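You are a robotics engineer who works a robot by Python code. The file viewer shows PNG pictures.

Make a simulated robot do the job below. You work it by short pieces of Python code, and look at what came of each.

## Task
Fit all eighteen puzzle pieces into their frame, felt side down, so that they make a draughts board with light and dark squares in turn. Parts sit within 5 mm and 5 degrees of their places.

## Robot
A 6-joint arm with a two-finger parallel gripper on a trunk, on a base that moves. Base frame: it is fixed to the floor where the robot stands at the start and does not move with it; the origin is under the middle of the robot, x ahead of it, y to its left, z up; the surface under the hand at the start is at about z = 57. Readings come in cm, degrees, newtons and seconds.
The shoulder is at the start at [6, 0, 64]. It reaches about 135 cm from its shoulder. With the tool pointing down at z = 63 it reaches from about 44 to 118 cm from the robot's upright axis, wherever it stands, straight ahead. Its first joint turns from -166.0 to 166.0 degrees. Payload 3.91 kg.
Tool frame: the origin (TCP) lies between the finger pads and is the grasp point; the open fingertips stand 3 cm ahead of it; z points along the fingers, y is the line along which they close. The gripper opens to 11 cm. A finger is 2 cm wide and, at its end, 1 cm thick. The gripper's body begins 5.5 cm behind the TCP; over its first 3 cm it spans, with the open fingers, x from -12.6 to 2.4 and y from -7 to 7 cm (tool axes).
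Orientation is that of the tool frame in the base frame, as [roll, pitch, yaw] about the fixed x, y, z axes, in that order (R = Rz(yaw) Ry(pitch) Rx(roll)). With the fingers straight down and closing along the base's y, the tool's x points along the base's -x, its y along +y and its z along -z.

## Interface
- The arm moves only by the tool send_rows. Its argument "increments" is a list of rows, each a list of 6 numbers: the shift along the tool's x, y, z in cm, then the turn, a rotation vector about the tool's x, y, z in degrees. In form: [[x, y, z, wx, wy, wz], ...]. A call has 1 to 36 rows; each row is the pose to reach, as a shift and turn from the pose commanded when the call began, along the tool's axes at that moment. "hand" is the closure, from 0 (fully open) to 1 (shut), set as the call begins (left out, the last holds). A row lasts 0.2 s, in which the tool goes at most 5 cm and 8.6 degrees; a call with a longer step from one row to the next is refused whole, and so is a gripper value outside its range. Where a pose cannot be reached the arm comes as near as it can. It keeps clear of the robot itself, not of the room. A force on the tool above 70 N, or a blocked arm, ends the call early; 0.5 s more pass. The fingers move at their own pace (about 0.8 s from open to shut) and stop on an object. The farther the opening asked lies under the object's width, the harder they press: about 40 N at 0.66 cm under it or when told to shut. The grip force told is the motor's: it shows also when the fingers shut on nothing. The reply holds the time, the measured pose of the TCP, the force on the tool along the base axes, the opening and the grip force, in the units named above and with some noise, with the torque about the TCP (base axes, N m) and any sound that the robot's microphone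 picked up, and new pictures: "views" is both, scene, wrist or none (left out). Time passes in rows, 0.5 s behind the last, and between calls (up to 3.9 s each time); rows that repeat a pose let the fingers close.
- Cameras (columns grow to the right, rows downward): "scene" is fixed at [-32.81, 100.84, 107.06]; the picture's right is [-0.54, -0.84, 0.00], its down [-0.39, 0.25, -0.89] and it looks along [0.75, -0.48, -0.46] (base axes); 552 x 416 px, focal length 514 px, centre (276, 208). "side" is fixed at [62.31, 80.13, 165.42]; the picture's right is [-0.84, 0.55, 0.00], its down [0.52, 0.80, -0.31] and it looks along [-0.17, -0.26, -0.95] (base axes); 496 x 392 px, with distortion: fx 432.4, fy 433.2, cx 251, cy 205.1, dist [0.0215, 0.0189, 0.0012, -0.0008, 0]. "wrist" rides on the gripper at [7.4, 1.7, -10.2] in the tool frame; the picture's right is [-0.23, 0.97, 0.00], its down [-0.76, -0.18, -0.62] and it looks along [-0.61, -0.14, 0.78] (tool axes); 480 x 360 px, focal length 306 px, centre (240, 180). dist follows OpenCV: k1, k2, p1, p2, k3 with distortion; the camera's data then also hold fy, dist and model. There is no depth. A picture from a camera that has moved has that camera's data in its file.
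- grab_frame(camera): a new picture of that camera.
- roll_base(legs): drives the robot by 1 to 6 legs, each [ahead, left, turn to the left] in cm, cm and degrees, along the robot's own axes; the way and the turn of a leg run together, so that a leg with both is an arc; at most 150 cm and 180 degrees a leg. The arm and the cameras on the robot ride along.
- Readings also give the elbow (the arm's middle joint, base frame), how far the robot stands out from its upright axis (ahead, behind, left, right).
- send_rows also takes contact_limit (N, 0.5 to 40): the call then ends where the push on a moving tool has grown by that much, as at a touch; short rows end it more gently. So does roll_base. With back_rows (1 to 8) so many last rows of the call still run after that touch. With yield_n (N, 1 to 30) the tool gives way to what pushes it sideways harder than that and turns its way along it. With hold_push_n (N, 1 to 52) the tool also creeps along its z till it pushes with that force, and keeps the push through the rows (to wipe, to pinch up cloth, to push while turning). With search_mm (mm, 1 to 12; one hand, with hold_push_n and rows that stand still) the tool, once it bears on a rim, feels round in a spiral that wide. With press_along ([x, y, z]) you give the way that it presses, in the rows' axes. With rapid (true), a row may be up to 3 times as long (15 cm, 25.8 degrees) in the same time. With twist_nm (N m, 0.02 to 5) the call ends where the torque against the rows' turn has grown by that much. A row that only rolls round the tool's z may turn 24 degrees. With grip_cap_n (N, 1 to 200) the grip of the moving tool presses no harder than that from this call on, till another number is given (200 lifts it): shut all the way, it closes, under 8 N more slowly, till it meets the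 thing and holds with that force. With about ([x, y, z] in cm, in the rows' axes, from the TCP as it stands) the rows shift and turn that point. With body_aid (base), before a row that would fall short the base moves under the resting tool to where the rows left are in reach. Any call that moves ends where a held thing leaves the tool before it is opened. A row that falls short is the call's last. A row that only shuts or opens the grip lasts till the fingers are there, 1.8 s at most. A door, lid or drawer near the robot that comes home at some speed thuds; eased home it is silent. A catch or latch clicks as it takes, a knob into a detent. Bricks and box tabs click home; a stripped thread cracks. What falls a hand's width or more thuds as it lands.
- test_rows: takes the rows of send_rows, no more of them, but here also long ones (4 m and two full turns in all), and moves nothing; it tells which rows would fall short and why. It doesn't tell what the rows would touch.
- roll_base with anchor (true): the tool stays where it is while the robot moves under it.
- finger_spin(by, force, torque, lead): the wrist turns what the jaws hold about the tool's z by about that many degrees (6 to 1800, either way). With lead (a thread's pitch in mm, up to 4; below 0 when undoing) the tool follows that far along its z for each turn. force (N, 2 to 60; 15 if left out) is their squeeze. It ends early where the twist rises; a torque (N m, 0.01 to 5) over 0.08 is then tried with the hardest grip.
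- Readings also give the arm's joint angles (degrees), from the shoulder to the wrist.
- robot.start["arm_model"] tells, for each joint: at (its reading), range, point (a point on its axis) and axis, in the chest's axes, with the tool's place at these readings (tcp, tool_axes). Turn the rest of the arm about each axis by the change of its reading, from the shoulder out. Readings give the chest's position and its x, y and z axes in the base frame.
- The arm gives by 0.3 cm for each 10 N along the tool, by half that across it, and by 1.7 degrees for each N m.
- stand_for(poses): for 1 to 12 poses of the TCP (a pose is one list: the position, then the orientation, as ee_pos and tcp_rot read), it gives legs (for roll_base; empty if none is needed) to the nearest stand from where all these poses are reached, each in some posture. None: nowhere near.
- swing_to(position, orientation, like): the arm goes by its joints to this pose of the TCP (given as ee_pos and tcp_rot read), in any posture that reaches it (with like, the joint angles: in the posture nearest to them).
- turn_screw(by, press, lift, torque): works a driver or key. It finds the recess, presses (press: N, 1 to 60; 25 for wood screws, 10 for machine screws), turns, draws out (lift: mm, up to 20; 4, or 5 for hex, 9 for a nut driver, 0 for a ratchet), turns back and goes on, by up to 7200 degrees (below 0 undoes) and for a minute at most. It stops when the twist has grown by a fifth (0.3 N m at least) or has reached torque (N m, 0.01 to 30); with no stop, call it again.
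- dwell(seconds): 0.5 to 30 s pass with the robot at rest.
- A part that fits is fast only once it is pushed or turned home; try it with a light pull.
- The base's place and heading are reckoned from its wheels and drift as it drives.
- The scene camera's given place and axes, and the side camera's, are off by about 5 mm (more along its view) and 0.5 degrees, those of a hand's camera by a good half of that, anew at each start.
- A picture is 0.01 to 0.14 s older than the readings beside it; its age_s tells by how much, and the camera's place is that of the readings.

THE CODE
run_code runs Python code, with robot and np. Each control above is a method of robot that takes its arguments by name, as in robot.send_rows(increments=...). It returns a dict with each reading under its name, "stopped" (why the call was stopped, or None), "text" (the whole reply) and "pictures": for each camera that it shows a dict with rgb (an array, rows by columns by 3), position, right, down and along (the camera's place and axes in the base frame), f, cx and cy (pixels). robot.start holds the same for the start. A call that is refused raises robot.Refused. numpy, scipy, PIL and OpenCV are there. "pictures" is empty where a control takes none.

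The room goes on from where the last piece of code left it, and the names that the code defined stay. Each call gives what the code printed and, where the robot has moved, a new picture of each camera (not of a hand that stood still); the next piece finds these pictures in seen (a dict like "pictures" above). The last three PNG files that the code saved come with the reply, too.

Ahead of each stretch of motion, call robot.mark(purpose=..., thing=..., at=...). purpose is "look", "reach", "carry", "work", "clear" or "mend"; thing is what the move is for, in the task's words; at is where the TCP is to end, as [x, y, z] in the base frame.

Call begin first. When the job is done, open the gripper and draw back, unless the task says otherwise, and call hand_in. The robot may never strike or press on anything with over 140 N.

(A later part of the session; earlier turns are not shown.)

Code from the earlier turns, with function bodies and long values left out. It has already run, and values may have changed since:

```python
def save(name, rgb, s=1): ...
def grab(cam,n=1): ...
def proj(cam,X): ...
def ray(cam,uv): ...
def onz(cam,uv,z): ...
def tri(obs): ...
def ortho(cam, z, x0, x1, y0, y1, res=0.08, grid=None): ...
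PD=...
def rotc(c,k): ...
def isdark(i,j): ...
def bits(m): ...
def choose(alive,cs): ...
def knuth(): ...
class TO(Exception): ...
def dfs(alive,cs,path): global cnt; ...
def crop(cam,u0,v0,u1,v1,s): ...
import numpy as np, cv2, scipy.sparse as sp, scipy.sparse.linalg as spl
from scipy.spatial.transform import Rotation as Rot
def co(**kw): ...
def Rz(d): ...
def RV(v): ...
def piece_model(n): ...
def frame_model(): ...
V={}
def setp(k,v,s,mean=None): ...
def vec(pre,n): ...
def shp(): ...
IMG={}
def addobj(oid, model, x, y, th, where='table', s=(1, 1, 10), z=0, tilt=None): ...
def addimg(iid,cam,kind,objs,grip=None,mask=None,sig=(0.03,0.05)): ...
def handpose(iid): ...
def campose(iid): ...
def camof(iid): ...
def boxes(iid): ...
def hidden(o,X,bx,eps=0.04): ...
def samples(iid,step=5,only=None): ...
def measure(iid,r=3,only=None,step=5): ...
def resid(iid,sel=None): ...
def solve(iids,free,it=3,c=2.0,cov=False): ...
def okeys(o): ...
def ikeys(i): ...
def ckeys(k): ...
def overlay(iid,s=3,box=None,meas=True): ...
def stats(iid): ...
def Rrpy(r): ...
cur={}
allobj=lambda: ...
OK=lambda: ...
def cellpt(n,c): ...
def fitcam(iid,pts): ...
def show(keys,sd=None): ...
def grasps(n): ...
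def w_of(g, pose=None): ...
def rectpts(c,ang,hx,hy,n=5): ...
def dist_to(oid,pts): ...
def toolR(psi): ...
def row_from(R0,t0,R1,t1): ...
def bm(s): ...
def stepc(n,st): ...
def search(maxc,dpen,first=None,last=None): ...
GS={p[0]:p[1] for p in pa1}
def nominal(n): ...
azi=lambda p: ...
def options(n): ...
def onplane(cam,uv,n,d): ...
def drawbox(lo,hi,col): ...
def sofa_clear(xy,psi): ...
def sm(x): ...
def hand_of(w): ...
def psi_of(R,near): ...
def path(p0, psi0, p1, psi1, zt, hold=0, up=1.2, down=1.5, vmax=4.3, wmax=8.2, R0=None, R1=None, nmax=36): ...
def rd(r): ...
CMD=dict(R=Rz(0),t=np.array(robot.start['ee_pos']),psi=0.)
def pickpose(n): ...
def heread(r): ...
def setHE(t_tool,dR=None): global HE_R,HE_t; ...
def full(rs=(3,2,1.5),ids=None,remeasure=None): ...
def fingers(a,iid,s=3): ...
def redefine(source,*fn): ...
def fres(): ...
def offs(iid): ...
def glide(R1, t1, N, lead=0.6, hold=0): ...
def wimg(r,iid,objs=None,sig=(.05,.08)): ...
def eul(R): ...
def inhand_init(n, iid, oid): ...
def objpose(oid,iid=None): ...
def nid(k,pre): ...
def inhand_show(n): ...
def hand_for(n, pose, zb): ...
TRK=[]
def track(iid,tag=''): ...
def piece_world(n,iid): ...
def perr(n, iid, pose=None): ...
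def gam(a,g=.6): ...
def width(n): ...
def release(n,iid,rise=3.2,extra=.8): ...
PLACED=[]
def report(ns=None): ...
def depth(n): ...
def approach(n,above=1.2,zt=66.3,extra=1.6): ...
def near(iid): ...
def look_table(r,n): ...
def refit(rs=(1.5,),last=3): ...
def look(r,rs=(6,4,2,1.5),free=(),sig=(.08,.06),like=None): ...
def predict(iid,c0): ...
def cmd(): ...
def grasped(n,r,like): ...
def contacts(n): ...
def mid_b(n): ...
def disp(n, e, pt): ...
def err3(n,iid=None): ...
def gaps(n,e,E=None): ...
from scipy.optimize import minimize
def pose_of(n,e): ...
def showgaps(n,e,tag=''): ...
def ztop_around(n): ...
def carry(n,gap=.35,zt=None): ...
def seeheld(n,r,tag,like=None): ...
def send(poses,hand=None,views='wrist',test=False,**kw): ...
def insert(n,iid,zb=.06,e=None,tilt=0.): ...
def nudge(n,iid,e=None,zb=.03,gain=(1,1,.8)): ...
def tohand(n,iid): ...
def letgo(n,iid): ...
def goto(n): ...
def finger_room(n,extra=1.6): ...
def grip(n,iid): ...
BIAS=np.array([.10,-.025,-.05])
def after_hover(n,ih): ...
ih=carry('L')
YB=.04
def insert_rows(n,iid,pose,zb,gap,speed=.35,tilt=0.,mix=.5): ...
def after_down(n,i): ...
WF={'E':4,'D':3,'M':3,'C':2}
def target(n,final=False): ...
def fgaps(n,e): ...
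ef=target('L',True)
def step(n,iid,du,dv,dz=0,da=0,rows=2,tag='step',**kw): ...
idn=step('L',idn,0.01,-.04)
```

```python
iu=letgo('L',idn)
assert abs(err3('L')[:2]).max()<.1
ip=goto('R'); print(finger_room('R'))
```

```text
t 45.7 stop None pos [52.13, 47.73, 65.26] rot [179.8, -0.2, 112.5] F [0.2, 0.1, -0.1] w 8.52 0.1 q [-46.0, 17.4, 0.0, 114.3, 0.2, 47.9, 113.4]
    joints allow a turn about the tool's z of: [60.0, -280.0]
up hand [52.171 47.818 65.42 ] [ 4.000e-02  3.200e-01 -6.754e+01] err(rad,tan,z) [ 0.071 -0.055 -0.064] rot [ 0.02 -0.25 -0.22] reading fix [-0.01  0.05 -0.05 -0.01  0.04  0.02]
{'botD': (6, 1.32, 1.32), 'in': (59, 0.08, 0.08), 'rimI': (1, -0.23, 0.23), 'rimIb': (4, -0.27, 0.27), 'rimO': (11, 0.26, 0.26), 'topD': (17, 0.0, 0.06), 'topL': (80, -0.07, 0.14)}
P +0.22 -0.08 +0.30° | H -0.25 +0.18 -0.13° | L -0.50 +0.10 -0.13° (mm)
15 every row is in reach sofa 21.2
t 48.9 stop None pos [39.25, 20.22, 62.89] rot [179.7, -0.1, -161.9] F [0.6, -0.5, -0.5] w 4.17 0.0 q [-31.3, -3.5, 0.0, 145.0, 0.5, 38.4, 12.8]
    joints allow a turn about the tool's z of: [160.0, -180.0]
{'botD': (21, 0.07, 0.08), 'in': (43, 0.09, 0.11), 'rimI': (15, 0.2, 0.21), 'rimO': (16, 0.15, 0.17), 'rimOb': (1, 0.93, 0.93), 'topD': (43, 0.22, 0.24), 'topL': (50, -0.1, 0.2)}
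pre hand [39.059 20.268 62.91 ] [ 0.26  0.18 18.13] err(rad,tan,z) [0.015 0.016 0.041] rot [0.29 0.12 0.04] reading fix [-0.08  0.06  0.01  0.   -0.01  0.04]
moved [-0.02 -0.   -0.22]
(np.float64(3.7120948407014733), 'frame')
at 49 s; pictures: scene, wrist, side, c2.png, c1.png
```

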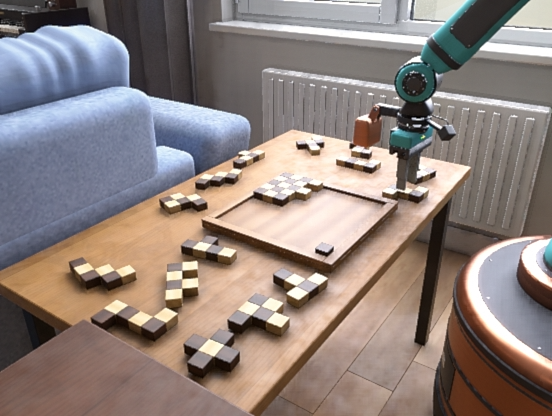

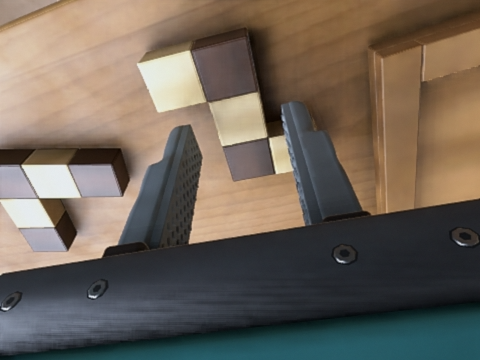

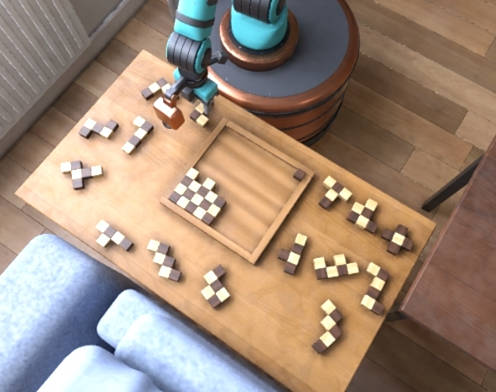

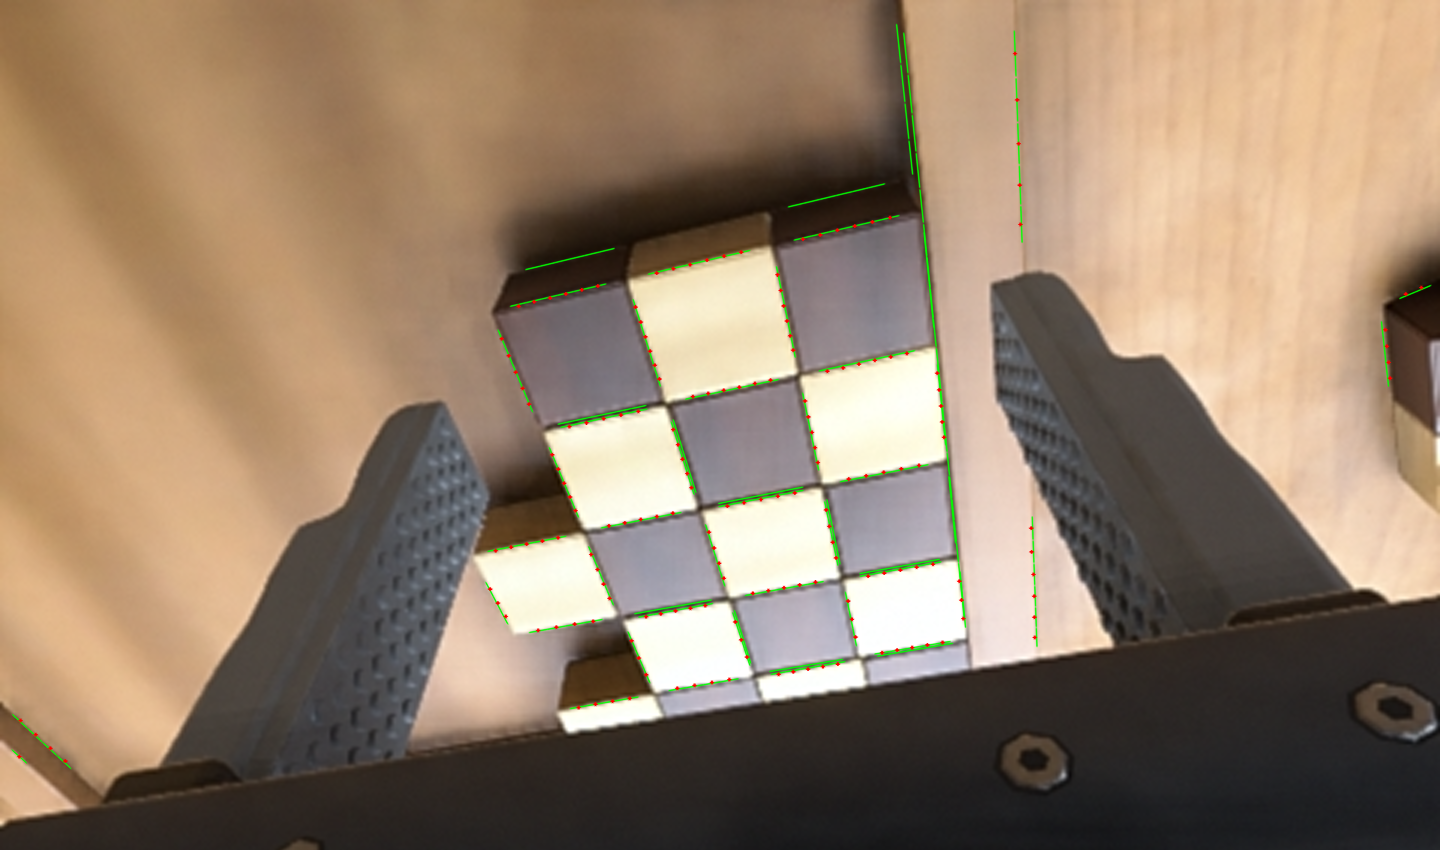

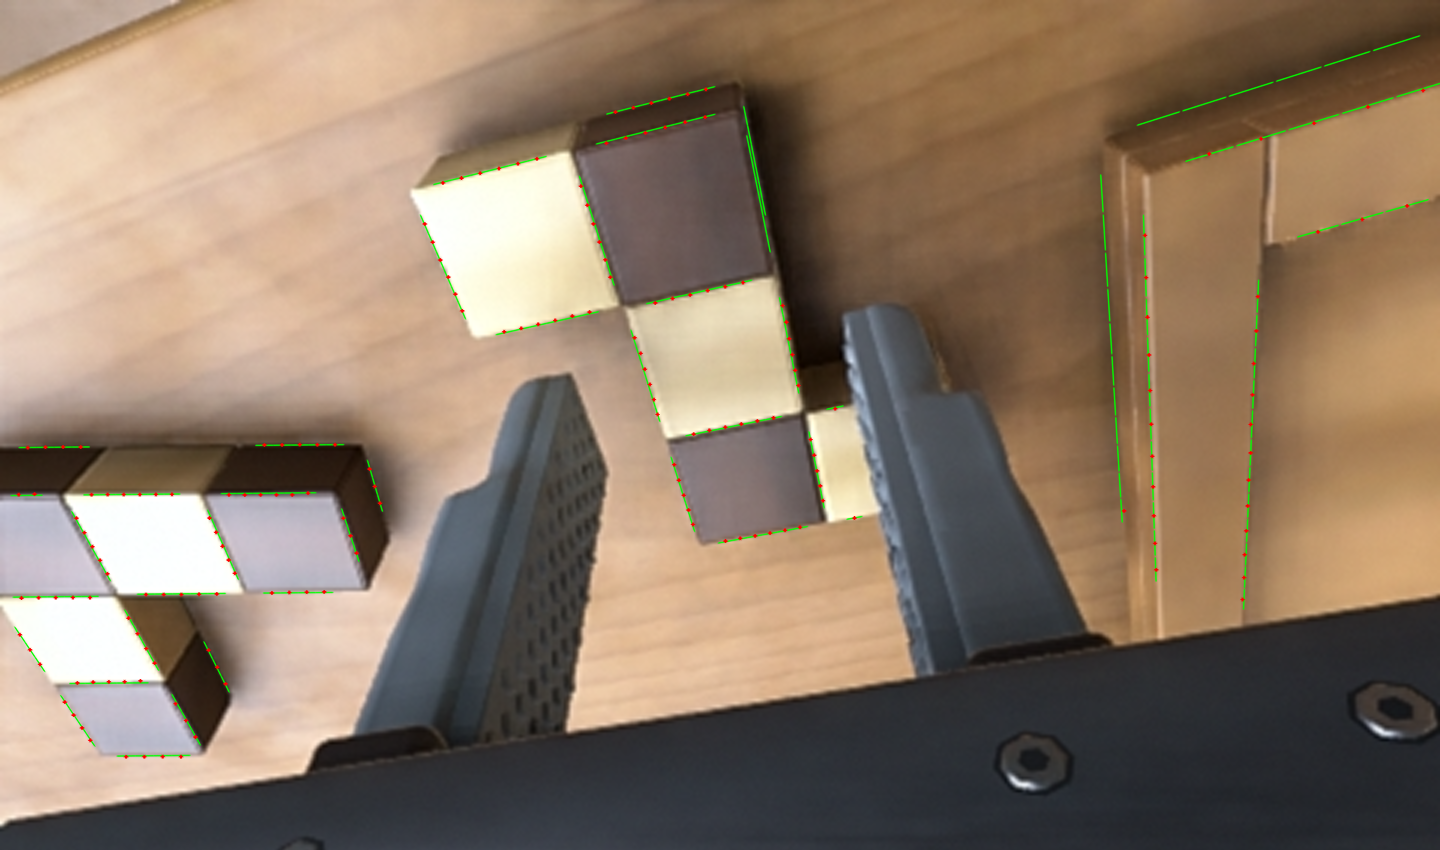

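```python
ig=grip('R',ip); ih=carry('R'); after_hover('R',ih)
import os; os.remove('c2.png')
```

```text
finger room (np.float64(3.7120948407014733), 'frame')
t 50.3 stop None pos [39.04, 20.23, 60.68] rot [179.8, -0.1, -162.0] F [0.8, -0.4, 0.1] w 4.17 0.1 q [-31.4, -1.3, 0.0, 146.2, 0.4, 35.0, 13.0]
    joints allow a turn about the tool's z of: [160.0, -180.0]
t 51.4 stop None pos [39.13, 20.32, 60.65] rot [-179.9, 0.0, -162.0] F [0.3, 0.3, 0.7] w 2.41 38.7 q [-31.6, -1.2, 0.0, 146.1, -0.3, 35.0, 13.8]
    mean force: [0.15, 0.18, -0.04]
    joints allow a turn about the tool's z of: [160.0, -180.0]
in hand: xy [ 0.069 -0.029] depth 1.008 yaw -0.06 tilt [0.16 0.05]
grip hand [38.981 20.274 60.662] [-0.16 -0.05 18.05] err(rad,tan,z) [ 0.028  0.058 -0.013] rot [-0.17 -0.01  0.2 ] reading fix [-0.12 -0.05 -0.02 -0.03 -0.01  0.02]
{'botD': (20, -0.11, 0.29), 'in': (33, 0.1, 0.15), 'rimI': (9, 0.21, 0.3), 'rimO': (12, 0.16, 0.17), 'rimOb': (1, 1.0, 1.0), 'topD': (33, 0.05, 0.11), 'topL': (34, -0.07, 0.15)}
target err mm +0.01 +0.25 -0.01° gaps: +u 0.78(W) -v 0.85(L)
20 every row is in reach sofa 20.7
t 55.6 stop None pos [50.23, 52.75, 63.77] rot [-179.8, -0.2, -67.3] F [-0.6, -1.0, -0.5] w 2.41 39.6 q [-50.1, 20.1, 0.0, 112.2, -0.4, 47.5, -62.3]
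    joints allow a turn about the tool's z of: [230.0, -110.0]
hover hand [50.16  52.605 63.925] [-7.0000e-02  2.8000e-01  1.1274e+02] err(rad,tan,z) [ 0.125 -0.044 -0.022] rot [-0.25  0.22 -0.04] reading fix [ 0.04  0.09  0.06 -0.01  0.01  0.06]
in hand: xy [ 0.046 -0.014] depth 1.010 yaw 0.00 tilt [0.11 0.01]
{'botD': (8, 0.36, 0.36), 'in': (47, -0.16, 0.18), 'rimIb': (4, -1.19, 1.19), 'rimO': (8, -0.66, 0.66), 'topD': (53, 0.12, 0.41), 'topL': (40, -0.22, 0.25)}
now z 2.06 tilt [-0.29  0.04] err mm +0.13 -0.24 +0.01° gaps: +u 0.65(W) -v 0.36(L)
P +0.08 +0.03 +0.29° | H -0.39 +0.29 -0.13° | L -0.66 +0.22 -0.08° (mm)
in hand: xy [ 0.049 -0.017] depth 1.008 yaw 0.01 tilt [0.11 0.02]
hover err mm +0.02 -0.34 -0.04° gaps: +u 0.74(W) -v 0.27(L)
at 56 s; pictures: scene, wrist, side, c1.png
```

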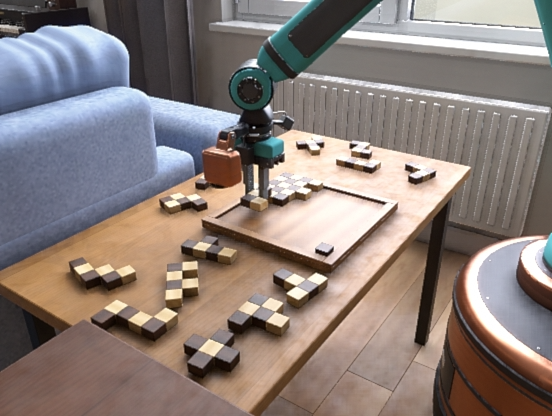

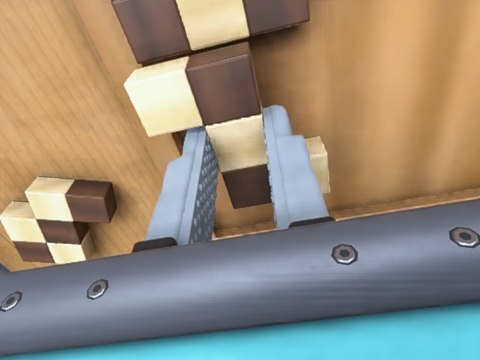

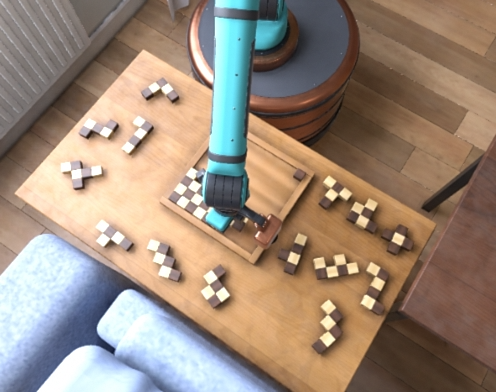

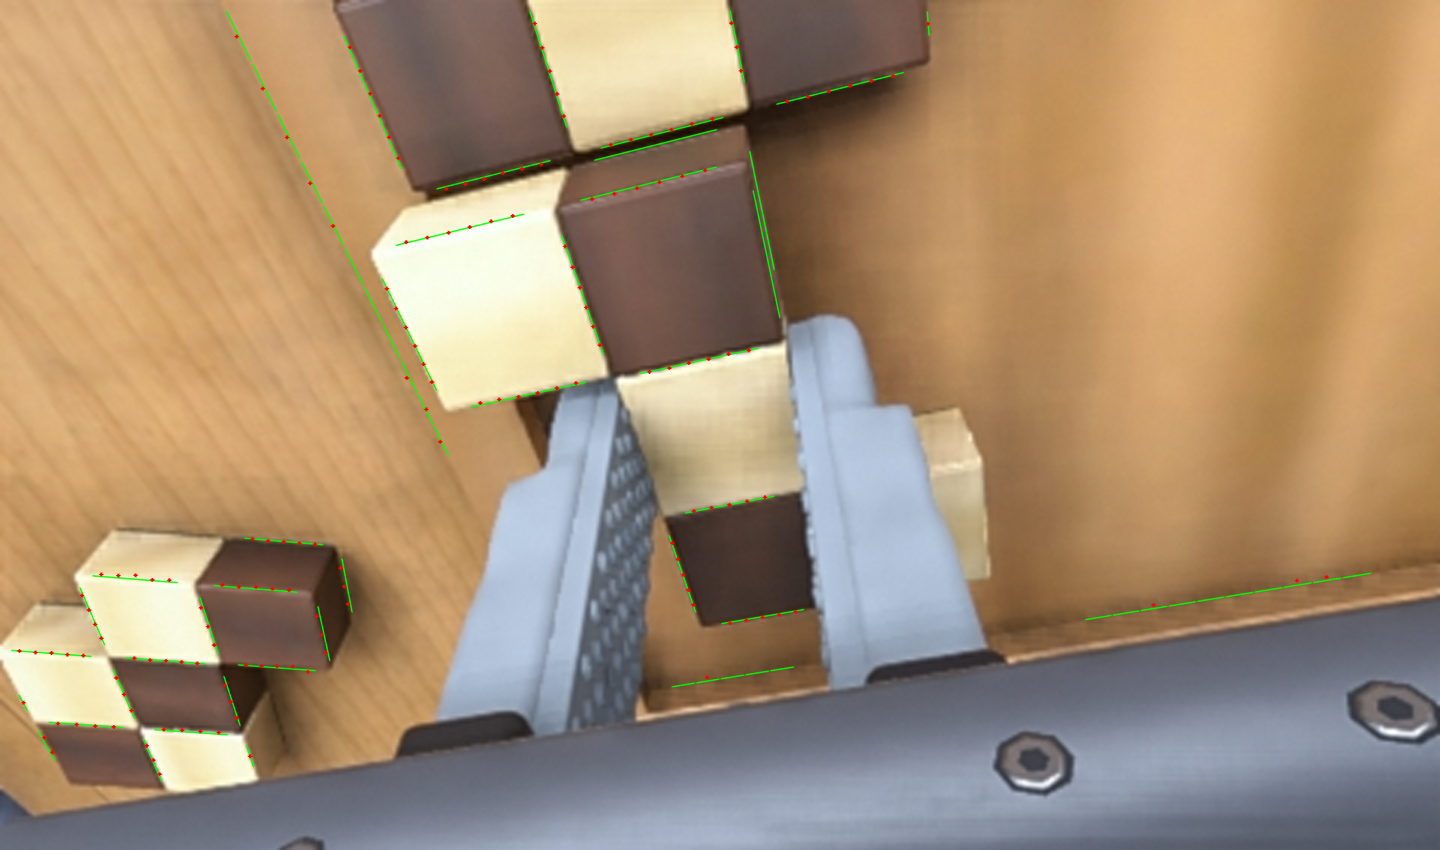

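```python
def insert(n,iid,zb=.05,e=None,ef=None,tilt=0.):
    e=target(n) if e is None else e; ef=target(n,True) if ef is None else ef; showgaps(n,e,'entry'); showgaps(n,ef,'final')
    z0=perr(n,iid)[0][2]; gap=z0+V['zt']+V['hf']-ztop_around(n); c0=cmd()
    pp=insert_rows(n,iid,pose_of(n,e),V['zt']+V['hf']+zb,max(gap,.05),tilt=tilt)
    dd=Rz(V['frame:2'])@np.r_[(ef-e)[:2],0]; zend=pp[-1][1][2]
    pp=[(R,t+dd*float(np.clip((.6-(t[2]-zend))/.5,0,1))) for R,t in pp]
    r=send(pp,contact_limit=4); rd(r)
    return seeheld(n,r,'down',like=predict(iid,c0) if r['stopped'] is None else None)
def after_down(n,i):
    sd=refit(); report(); showgaps(n,err3(n,i),'down z %.2f'%perr(n,i)[0][2]); print('room left',fgaps(n,err3(n,i)))
idn=insert('R',ih); after_down('R',idn)
```

```text
entry err mm -0.00 +0.26 -0.01° gaps: +u 0.76(W) -v 0.87(L)
final err mm +0.15 +0.08 +0.00° gaps: +u 0.60(W) -v 0.69(L)
correction [ 0.007  0.045 -2.018] [ 0.    0.   -0.06]
t 57.7 stop None pos [50.15, 52.63, 62.0] rot [-179.8, -0.2, -67.3] F [0.2, -0.2, 0.1] w 2.41 39.5 q [-50.2, 21.3, 0.0, 112.8, -0.4, 45.6, -62.2]
    joints allow a turn about the tool's z of: [230.0, -110.0]
down hand [50.121 52.684 61.899] [ -0.12   0.34 112.62] err(rad,tan,z) [ 0.128  0.023 -0.03 ] rot [-0.32  0.21 -0.1 ] reading fix [ 0.05 -0.01 -0.04 -0.04  0.01  0.03]
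in hand: xy [ 0.051 -0.016] depth 1.008 yaw 0.03 tilt [0.1 0. ]
{'botD': (8, 0.42, 0.42), 'in': (37, -0.09, 0.14), 'rimO': (11, -0.89, 0.89), 'topD': (52, 0.21, 0.32), 'topL': (35, -0.1, 0.11)}
now z 0.05 tilt [-0.34 -0.02] err mm +0.10 +0.78 -0.08° gaps: +u 0.67(W) -v 1.40(L)
P +0.06 +0.00 +0.30° | H -0.42 +0.27 -0.12° | L -0.75 +0.19 -0.17° (mm)
down z 0.06 err mm +0.01 +0.69 -0.05° gaps: +u 0.75(W) -v 1.31(L)
room left {'N': 0.88, 'Q': 0.13, 'E': 0.83}
at 58 s; pictures: scene, wrist, side, c1.png
```

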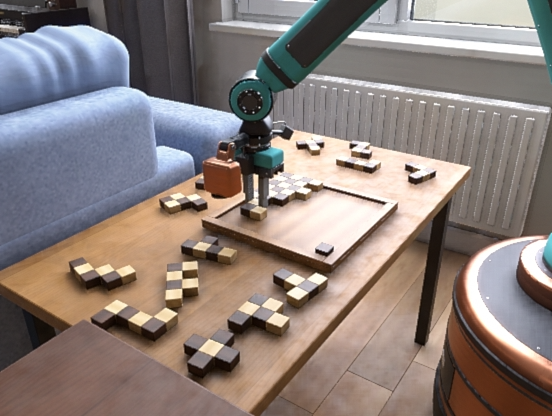

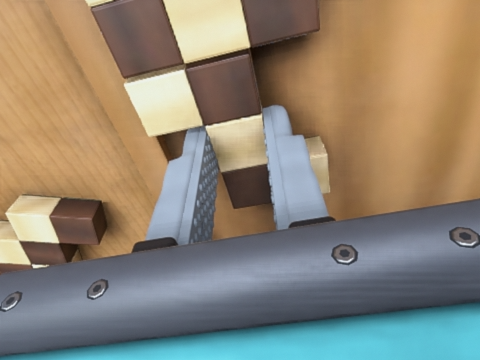

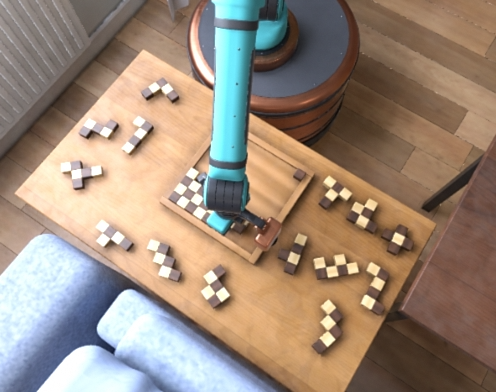

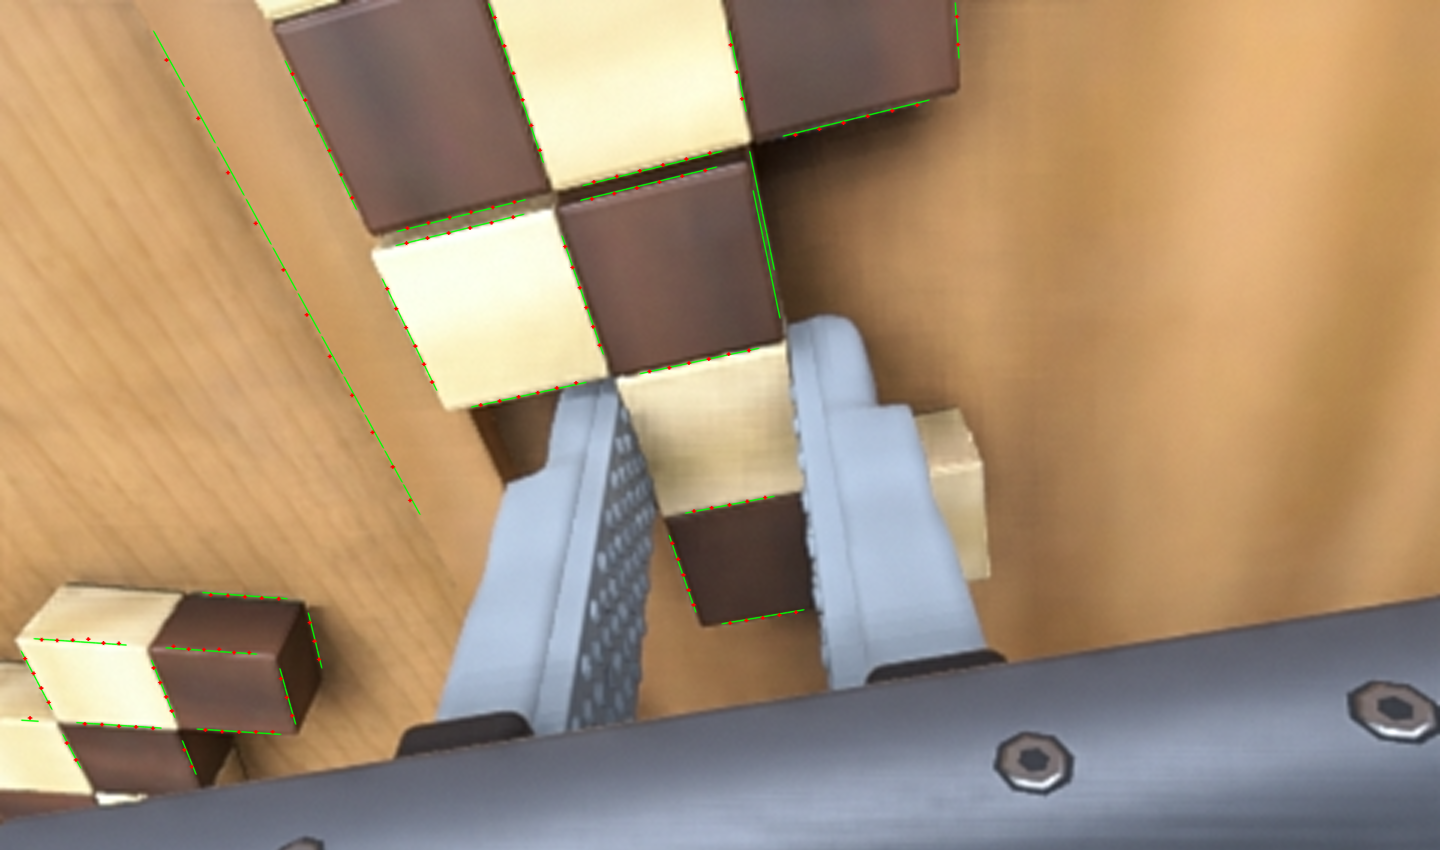

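```python
BIAS=np.array([.11,-.025,-.05])
iu=letgo('R',idn)
assert abs(err3('R')[:2]).max()<.12
ip=goto('Q'); print(finger_room('Q'))
```

```text
t 59.8 stop None pos [50.16, 52.63, 65.12] rot [-179.8, -0.2, -67.3] F [0.2, 1.4, -0.5] w 3.31 0.1 q [-50.2, 19.4, 0.0, 111.6, -0.4, 48.7, -62.3]
    joints allow a turn about the tool's z of: [230.0, -110.0]
up hand [50.116 52.658 65.109] [-6.0000e-02  2.6000e-01  1.1266e+02] err(rad,tan,z) [ 0.105  0.01  -0.021] rot [-0.23  0.22 -0.06] reading fix [ 0.04  0.01 -0.08 -0.03 -0.04  0.03]
{'botD': (8, 0.49, 0.49), 'in': (51, -0.19, 0.19), 'rimI': (19, 0.18, 0.18), 'rimIb': (2, -0.24, 0.24), 'rimO': (10, -0.37, 0.37), 'topD': (44, 0.14, 0.26), 'topL': (59, -0.1, 0.17)}
P +0.12 -0.10 +0.31° | H -0.37 +0.17 -0.10° | L -0.72 +0.09 -0.17° | R -0.13 +0.18 -0.18° (mm)
15 every row is in reach sofa 21.0
t 62.9 stop None pos [46.9, 7.18, 62.86] rot [179.7, 0.1, -84.8] F [0.1, -0.2, -0.2] w 9.36 0.1 q [-9.9, -1.0, 0.0, 142.4, 0.1, 38.8, -85.4]
    joints allow a turn about the tool's z of: [250.0, -80.0]
{'botD': (22, 0.46, 0.46), 'in': (26, -0.06, 0.07), 'topD': (49, 0.23, 0.26), 'topL': (23, -0.05, 0.2)}
pre hand [46.755  7.132 62.919] [ 2.700e-01 -1.000e-02  9.521e+01] err(rad,tan,z) [-0.05  -0.086  0.058] rot [ 0.03  0.27 -0.06] reading fix [-0.15  0.04 -0.04 -0.    0.01  0.03]
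moved [ 0.01 -0.   -0.01]
(np.float64(4.695124556506553), 'O0')
at 63 s; pictures: scene, wrist, side, c2.png, c1.png
```

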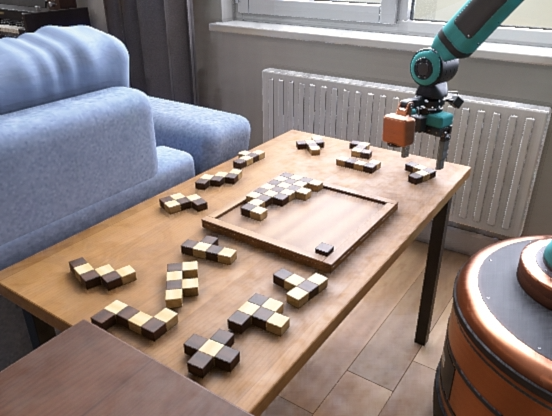

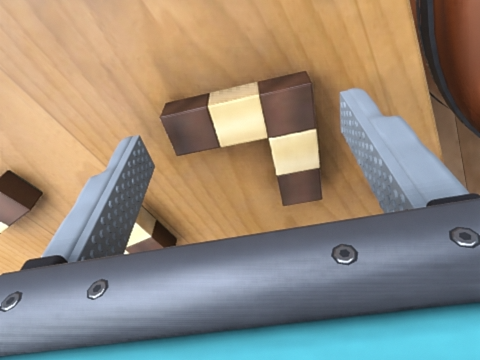

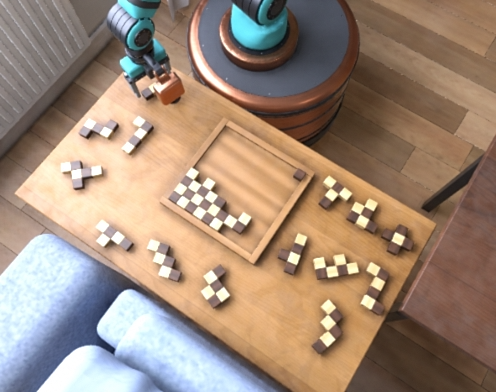

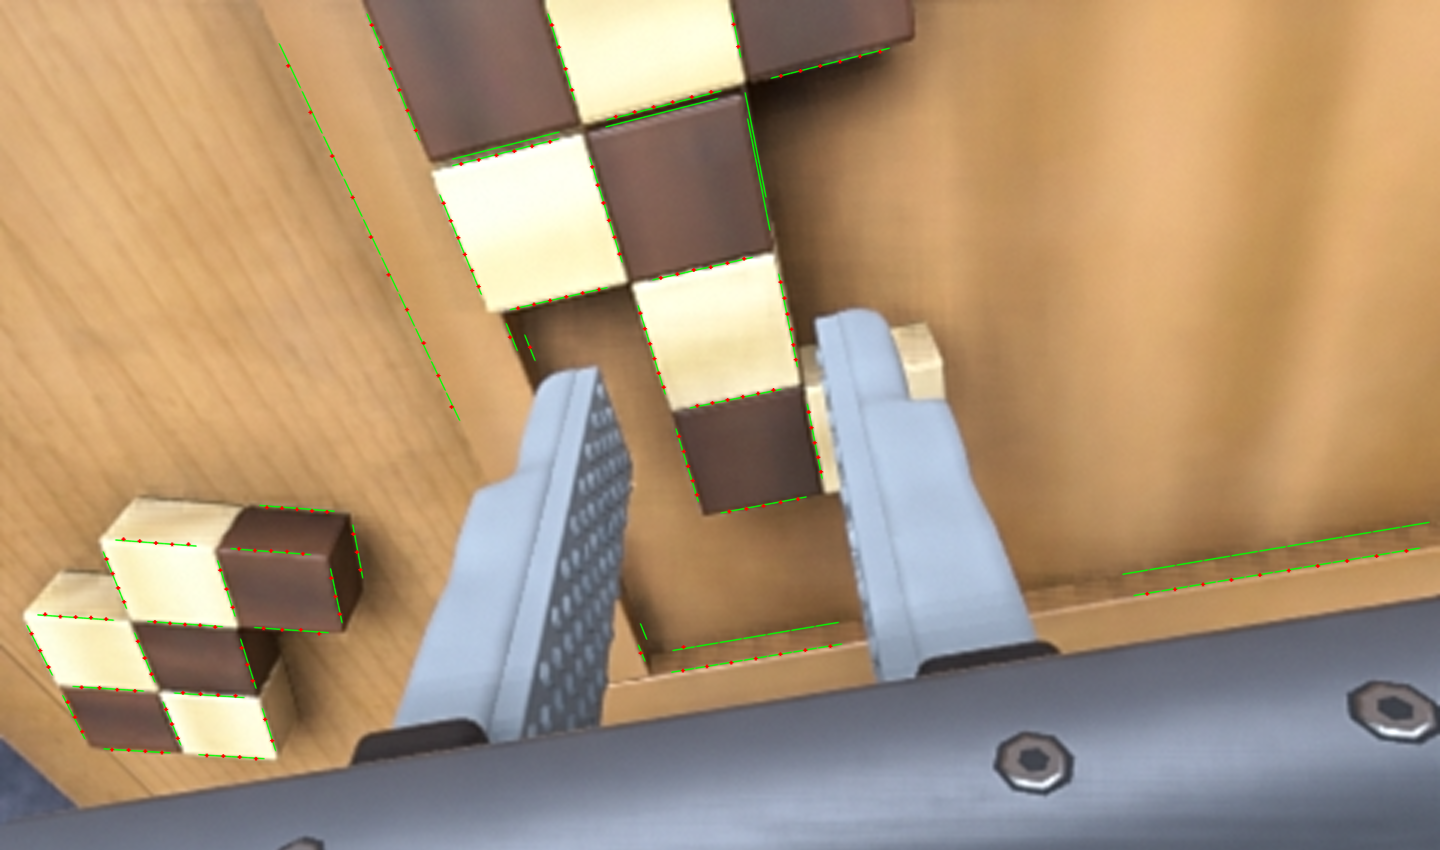

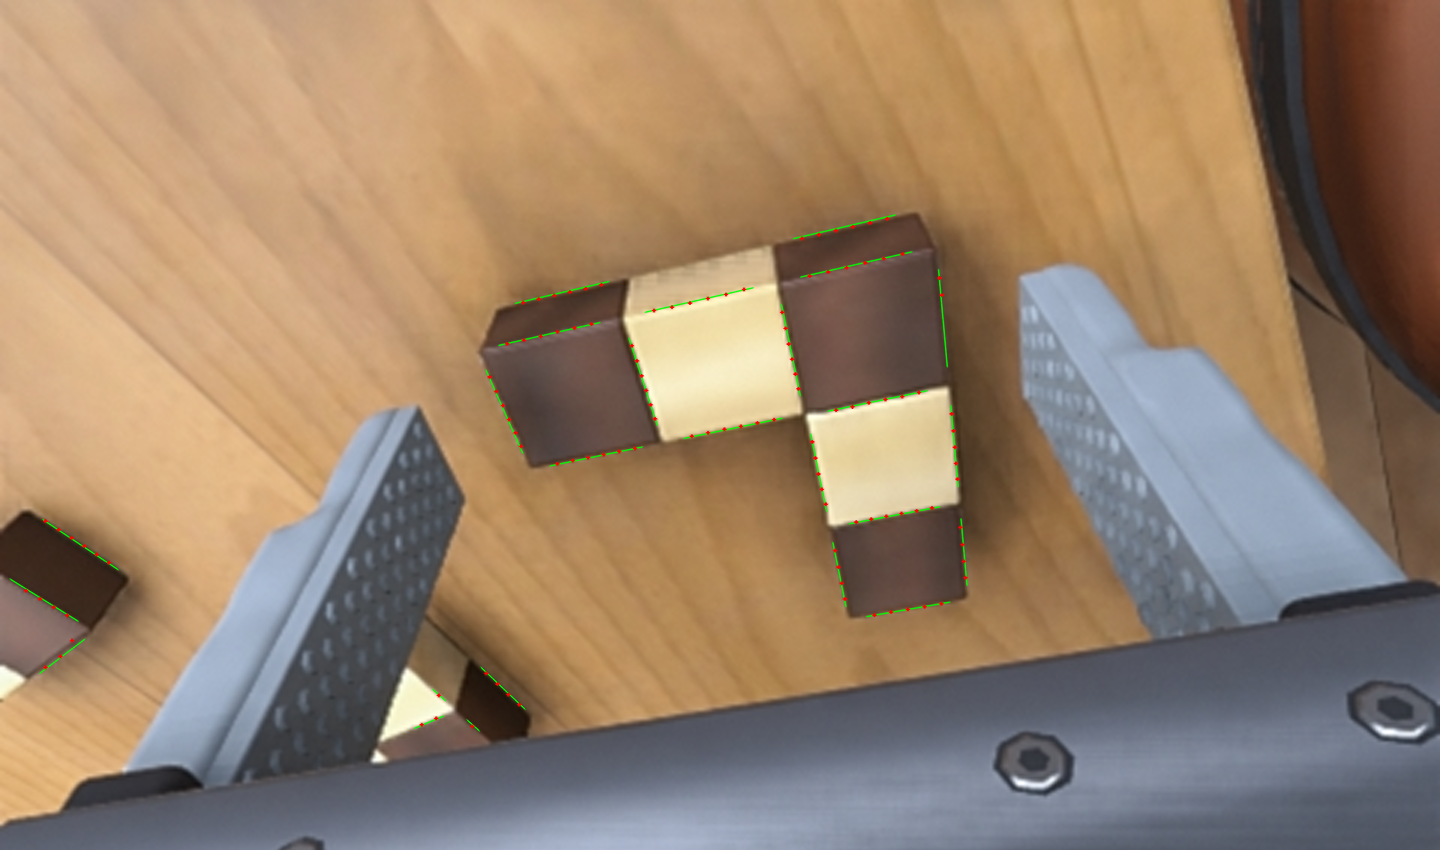

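```python
def biasfit():
    A=[];Y=[];Yr=[]
    for iid,tag,Rc,tc,_ in TRK:
        if iid not in IMG or tag in('','step','nudge','grip','blocked'): continue
        R,t=handpose(iid); a=Rz(-azi(t)); A.append([1,(np.hypot(t[0]-6.1,t[1])-60)/20,(azi(t)-45)/20]); Y.append(a@(t-tc)); Yr.append(a@np.degrees(Rot.from_matrix(R@Rc.T).as_rotvec()))
    A=np.array(A);Y=np.array(Y); C=np.linalg.solve(A.T@A+np.diag([0,.5,.5]),A.T@Y); return C,(Y-A@C).std(0),np.mean(Yr,0),np.std(Yr,0)
def setbias(t):
    global BIAS
    C=biasfit()[0]; BIAS=np.array([1,(np.hypot(t[0]-6.1,t[1])-60)/20,(azi(t)-45)/20])@C
print(biasfit())
_grip,_carry=grip,carry
def take(n,ip):
    setbias(pickpose(n)[0]); ig=grip(n,ip); os.remove('c2.png')
    p=nominal(n); setbias(Rz(p[2])@w_of(GS[n])[0]+[p[0],p[1],0]); print('bias',BIAS.round(3))
    ih=carry(n); after_hover(n,ih); return ih
ih=take('Q',ip)
```

```text
(array([[ 0.07723831, -0.02342213, -0.05052193],
       [ 0.01401998, -0.00603993, -0.02294069],
       [ 0.06423691,  0.0188738 , -0.02539841]]), array([0.03057277, 0.02757396, 0.05629837]), array([-0.05280079,  0.06497942, -0.00700221]), array([0.15737834, 0.17759548, 0.13607596]))
finger room (np.float64(4.695124556506553), 'O0')
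t 64.1 stop None pos [46.96, 7.4, 60.81] rot [179.7, 0.0, -84.6] F [0.4, 0.5, 0.3] w 9.36 0.2 q [-10.1, 1.1, 0.0, 143.1, -0.1, 36.0, -85.1]
    joints allow a turn about the tool's z of: [250.0, -80.0]
t 65.7 stop None pos [46.93, 7.42, 60.84] rot [179.9, 0.1, -84.7] F [0.4, 0.1, 0.4] w 7.63 38.9 q [-10.1, 0.9, 0.0, 143.3, 0.1, 35.6, -85.4]
    mean force: [0.09, -0.1, 0.31]
    joints allow a turn about the tool's z of: [250.0, -80.0]
in hand: xy [ 0.01  -0.031] depth 0.758 yaw 0.24 tilt [0.07 0.14]
grip hand [46.847  7.344 60.902] [-7.000e-02 -1.400e-01  9.539e+01] err(rad,tan,z) [0.016 0.044 0.029] rot [ 0.13 -0.08  0.1 ] reading fix [-0.04 -0.   -0.03 -0.    0.01  0.  ]
{'botD': (16, 0.52, 0.52), 'in': (24, -0.07, 0.08), 'topD': (27, 0.18, 0.18), 'topL': (22, -0.17, 0.2)}
bias [ 0.113 -0.018 -0.075]
target err mm -0.09 +0.28 -0.01° gaps: +u 0.91(W) -u 0.79(R) -v 0.85(R)
28 every row is in reach sofa 20.6
t 71.4 stop None pos [48.13, 57.4, 64.13] rot [-179.8, 0.6, 112.7] F [-0.9, 0.6, -1.2] w 7.63 39.3 q [-53.8, 22.1, 0.0, 108.7, -0.4, 49.3, 121.4]
    joints allow a turn about the tool's z of: [50.0, -290.0]
hover hand [48.19  57.461 64.099] [ -0.13  -0.31 -67.32] err(rad,tan,z) [ 0.119 -0.082 -0.09 ] rot [-0.12  0.14  0.17] reading fix [ 0.06  0.01  0.05  0.02 -0.03 -0.  ]
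in hand: xy [ 0.045 -0.026] depth 0.756 yaw 0.06 tilt [0.1  0.22]
{'botD': (19, 0.31, 0.32), 'in': (36, 0.1, 0.12), 'rimI': (25, 0.13, 0.13), 'rimO': (16, 0.11, 0.26), 'topD': (36, 0.04, 0.28), 'topL': (29, -0.03, 0.15)}
now z 2.01 tilt [-0.09  0.02] err mm +0.30 -0.69 -0.02° gaps: +u 0.52(W) -u 1.19(R) -v -0.11(R)
P +0.18 -0.12 +0.32° | H -0.33 +0.15 -0.09° | L -0.70 +0.07 -0.14° | R -0.14 +0.13 -0.18° (mm)
in hand: xy [ 0.042 -0.027] depth 0.754 yaw 0.08 tilt [0.1  0.21]
hover err mm +0.28 -0.63 -0.01° gaps: +u 0.60(W) -u 1.18(R) -v 0.00(R)
at 71 s; pictures: scene, wrist, side, c1.png
```

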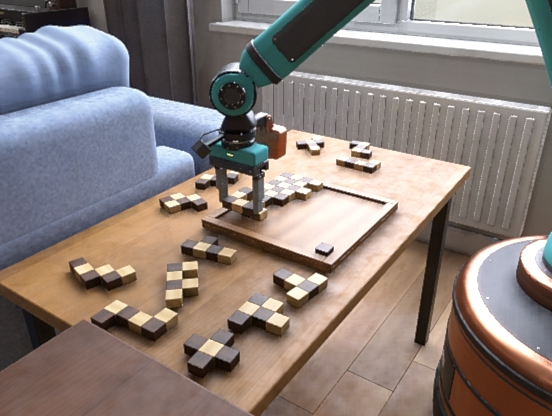

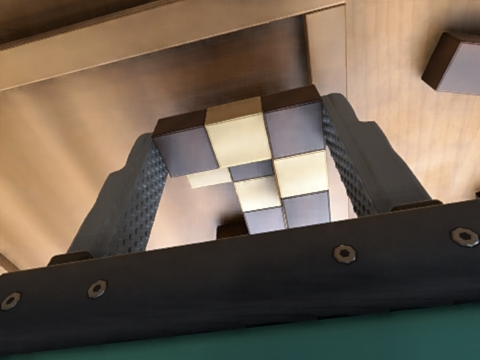

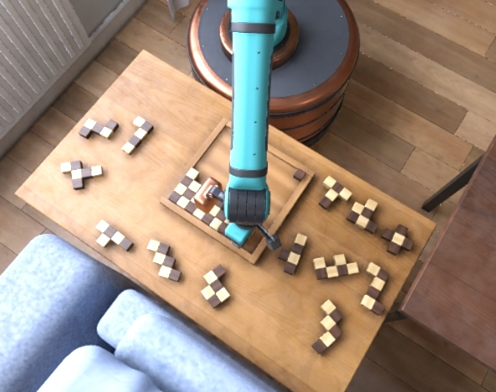

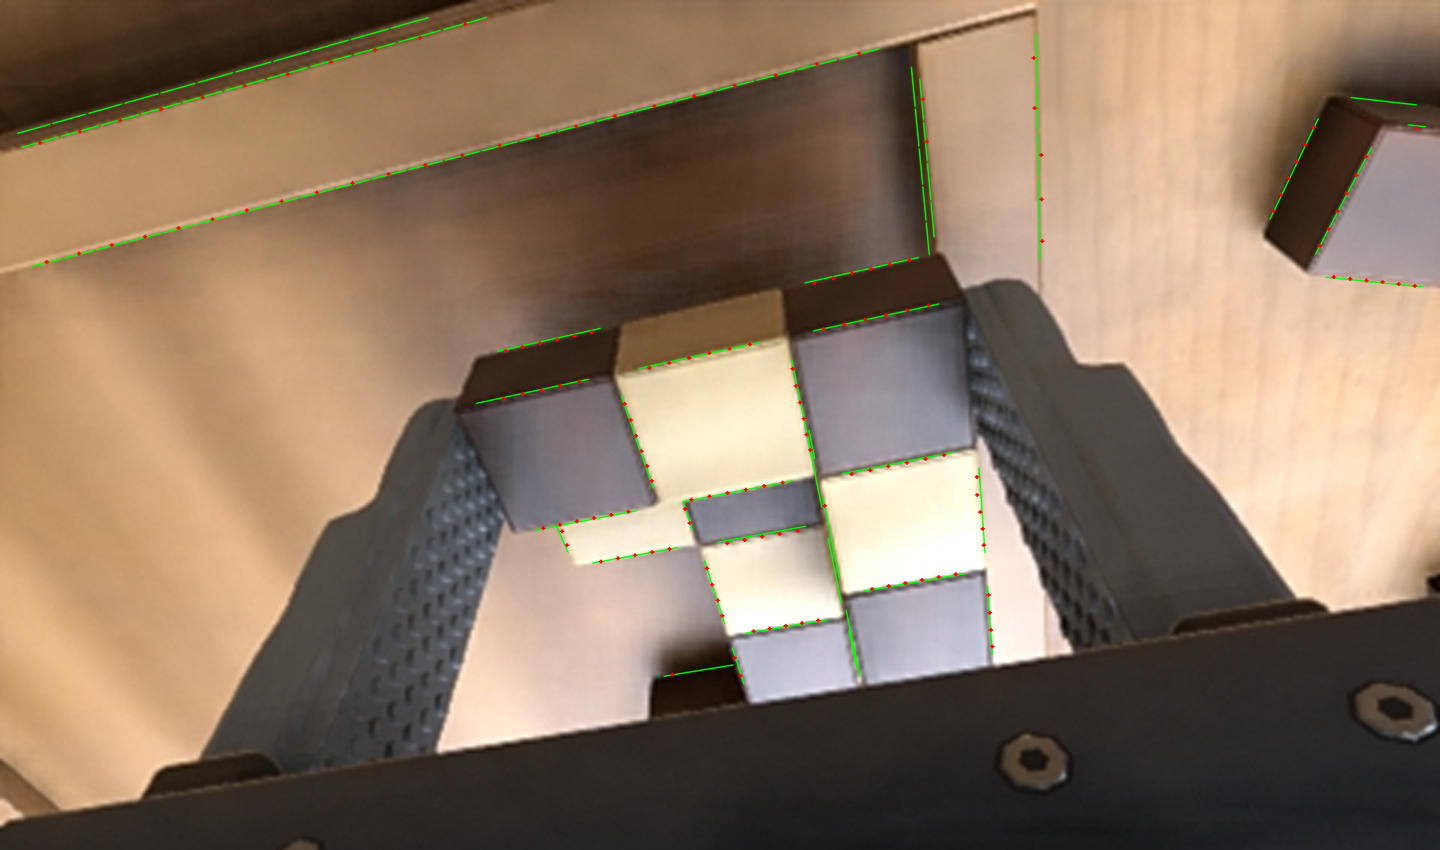

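```python
def insert(n,iid,zb=.05,e=None,ef=None,tilt=0.,mix=.5):
    e=target(n) if e is None else np.array(e); ef=target(n,True) if ef is None else np.array(ef); showgaps(n,e,'entry'); showgaps(n,ef,'final')
    z0=perr(n,iid)[0][2]; gap=z0+V['zt']+V['hf']-ztop_around(n); c0=cmd(); tm=handpose(iid)[1]
    pp=insert_rows(n,iid,pose_of(n,e),V['zt']+V['hf']+zb,max(gap,.05),tilt=tilt,mix=mix)
    dd=Rz(V['frame:2'])@np.r_[(ef-e)[:2],0]+(.85-mix)*((tm-c0[1])-Rz(azi(tm))@BIAS)*[1,1,0]; zend=pp[-1][1][2]
    pp=[(R,t+dd*float(np.clip((1.-(t[2]-zend))/.6,0,1))) for R,t in pp]
    r=send(pp,contact_limit=4); rd(r)
    return seeheld(n,r,'down' if r['stopped'] is None else 'blocked',like=predict(iid,c0) if r['stopped'] is None else None)
idn=insert('Q',ih,e=(-.007,.05,0)); after_down('Q',idn)
```

```text
entry err mm -0.07 +0.50 +0.00° gaps: +u 0.95(W) -u 0.83(R) -v 1.13(R)
final err mm +0.03 -0.05 -0.05° gaps: +u 0.82(W) -u 0.93(R) -v 0.61(R)
correction [-0.021  0.091 -1.97 ] [0.  0.  0.1]
t 73.7 stop None pos [48.28, 57.4, 62.13] rot [-179.8, 0.6, 112.7] F [-0.3, 0.5, 0.5] w 7.63 39.0 q [-53.8, 23.2, 0.0, 109.4, -0.4, 47.5, 121.4]
    joints allow a turn about the tool's z of: [50.0, -290.0]
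down hand [48.163 57.405 62.123] [ -0.08  -0.36 -67.29] err(rad,tan,z) [ 0.049 -0.111 -0.096] rot [-0.18  0.13  0.11] reading fix [ 0.02  0.03 -0.12  0.02 -0.02 -0.01]
in hand: xy [ 0.042 -0.026] depth 0.755 yaw 0.15 tilt [0.07 0.2 ]
{'botD': (6, -0.45, 0.45), 'in': (35, 0.16, 0.17), 'rimI': (24, 0.22, 0.22), 'rimO': (16, 0.33, 0.5), 'rimOb': (1, 1.2, 1.2), 'topD': (22, -0.04, 0.15), 'topL': (47, 0.19, 0.22)}
now z 0.03 tilt [-0.16  0.01] err mm -0.03 -1.12 +0.09° gaps: +u 0.83(W) -u 0.87(R) -v -0.57(R)
P +0.26 -0.17 +0.32° | H -0.26 +0.09 -0.09° | L -0.66 -0.01 -0.12° | R -0.15 +0.00 -0.14° (mm)
down z 0.05 err mm -0.02 -0.99 +0.04° gaps: +u 0.96(W) -u 0.91(R) -v -0.25(R)
room left {'O': 0.83}
at 74 s; pictures: scene, wrist, side, c1.png
```

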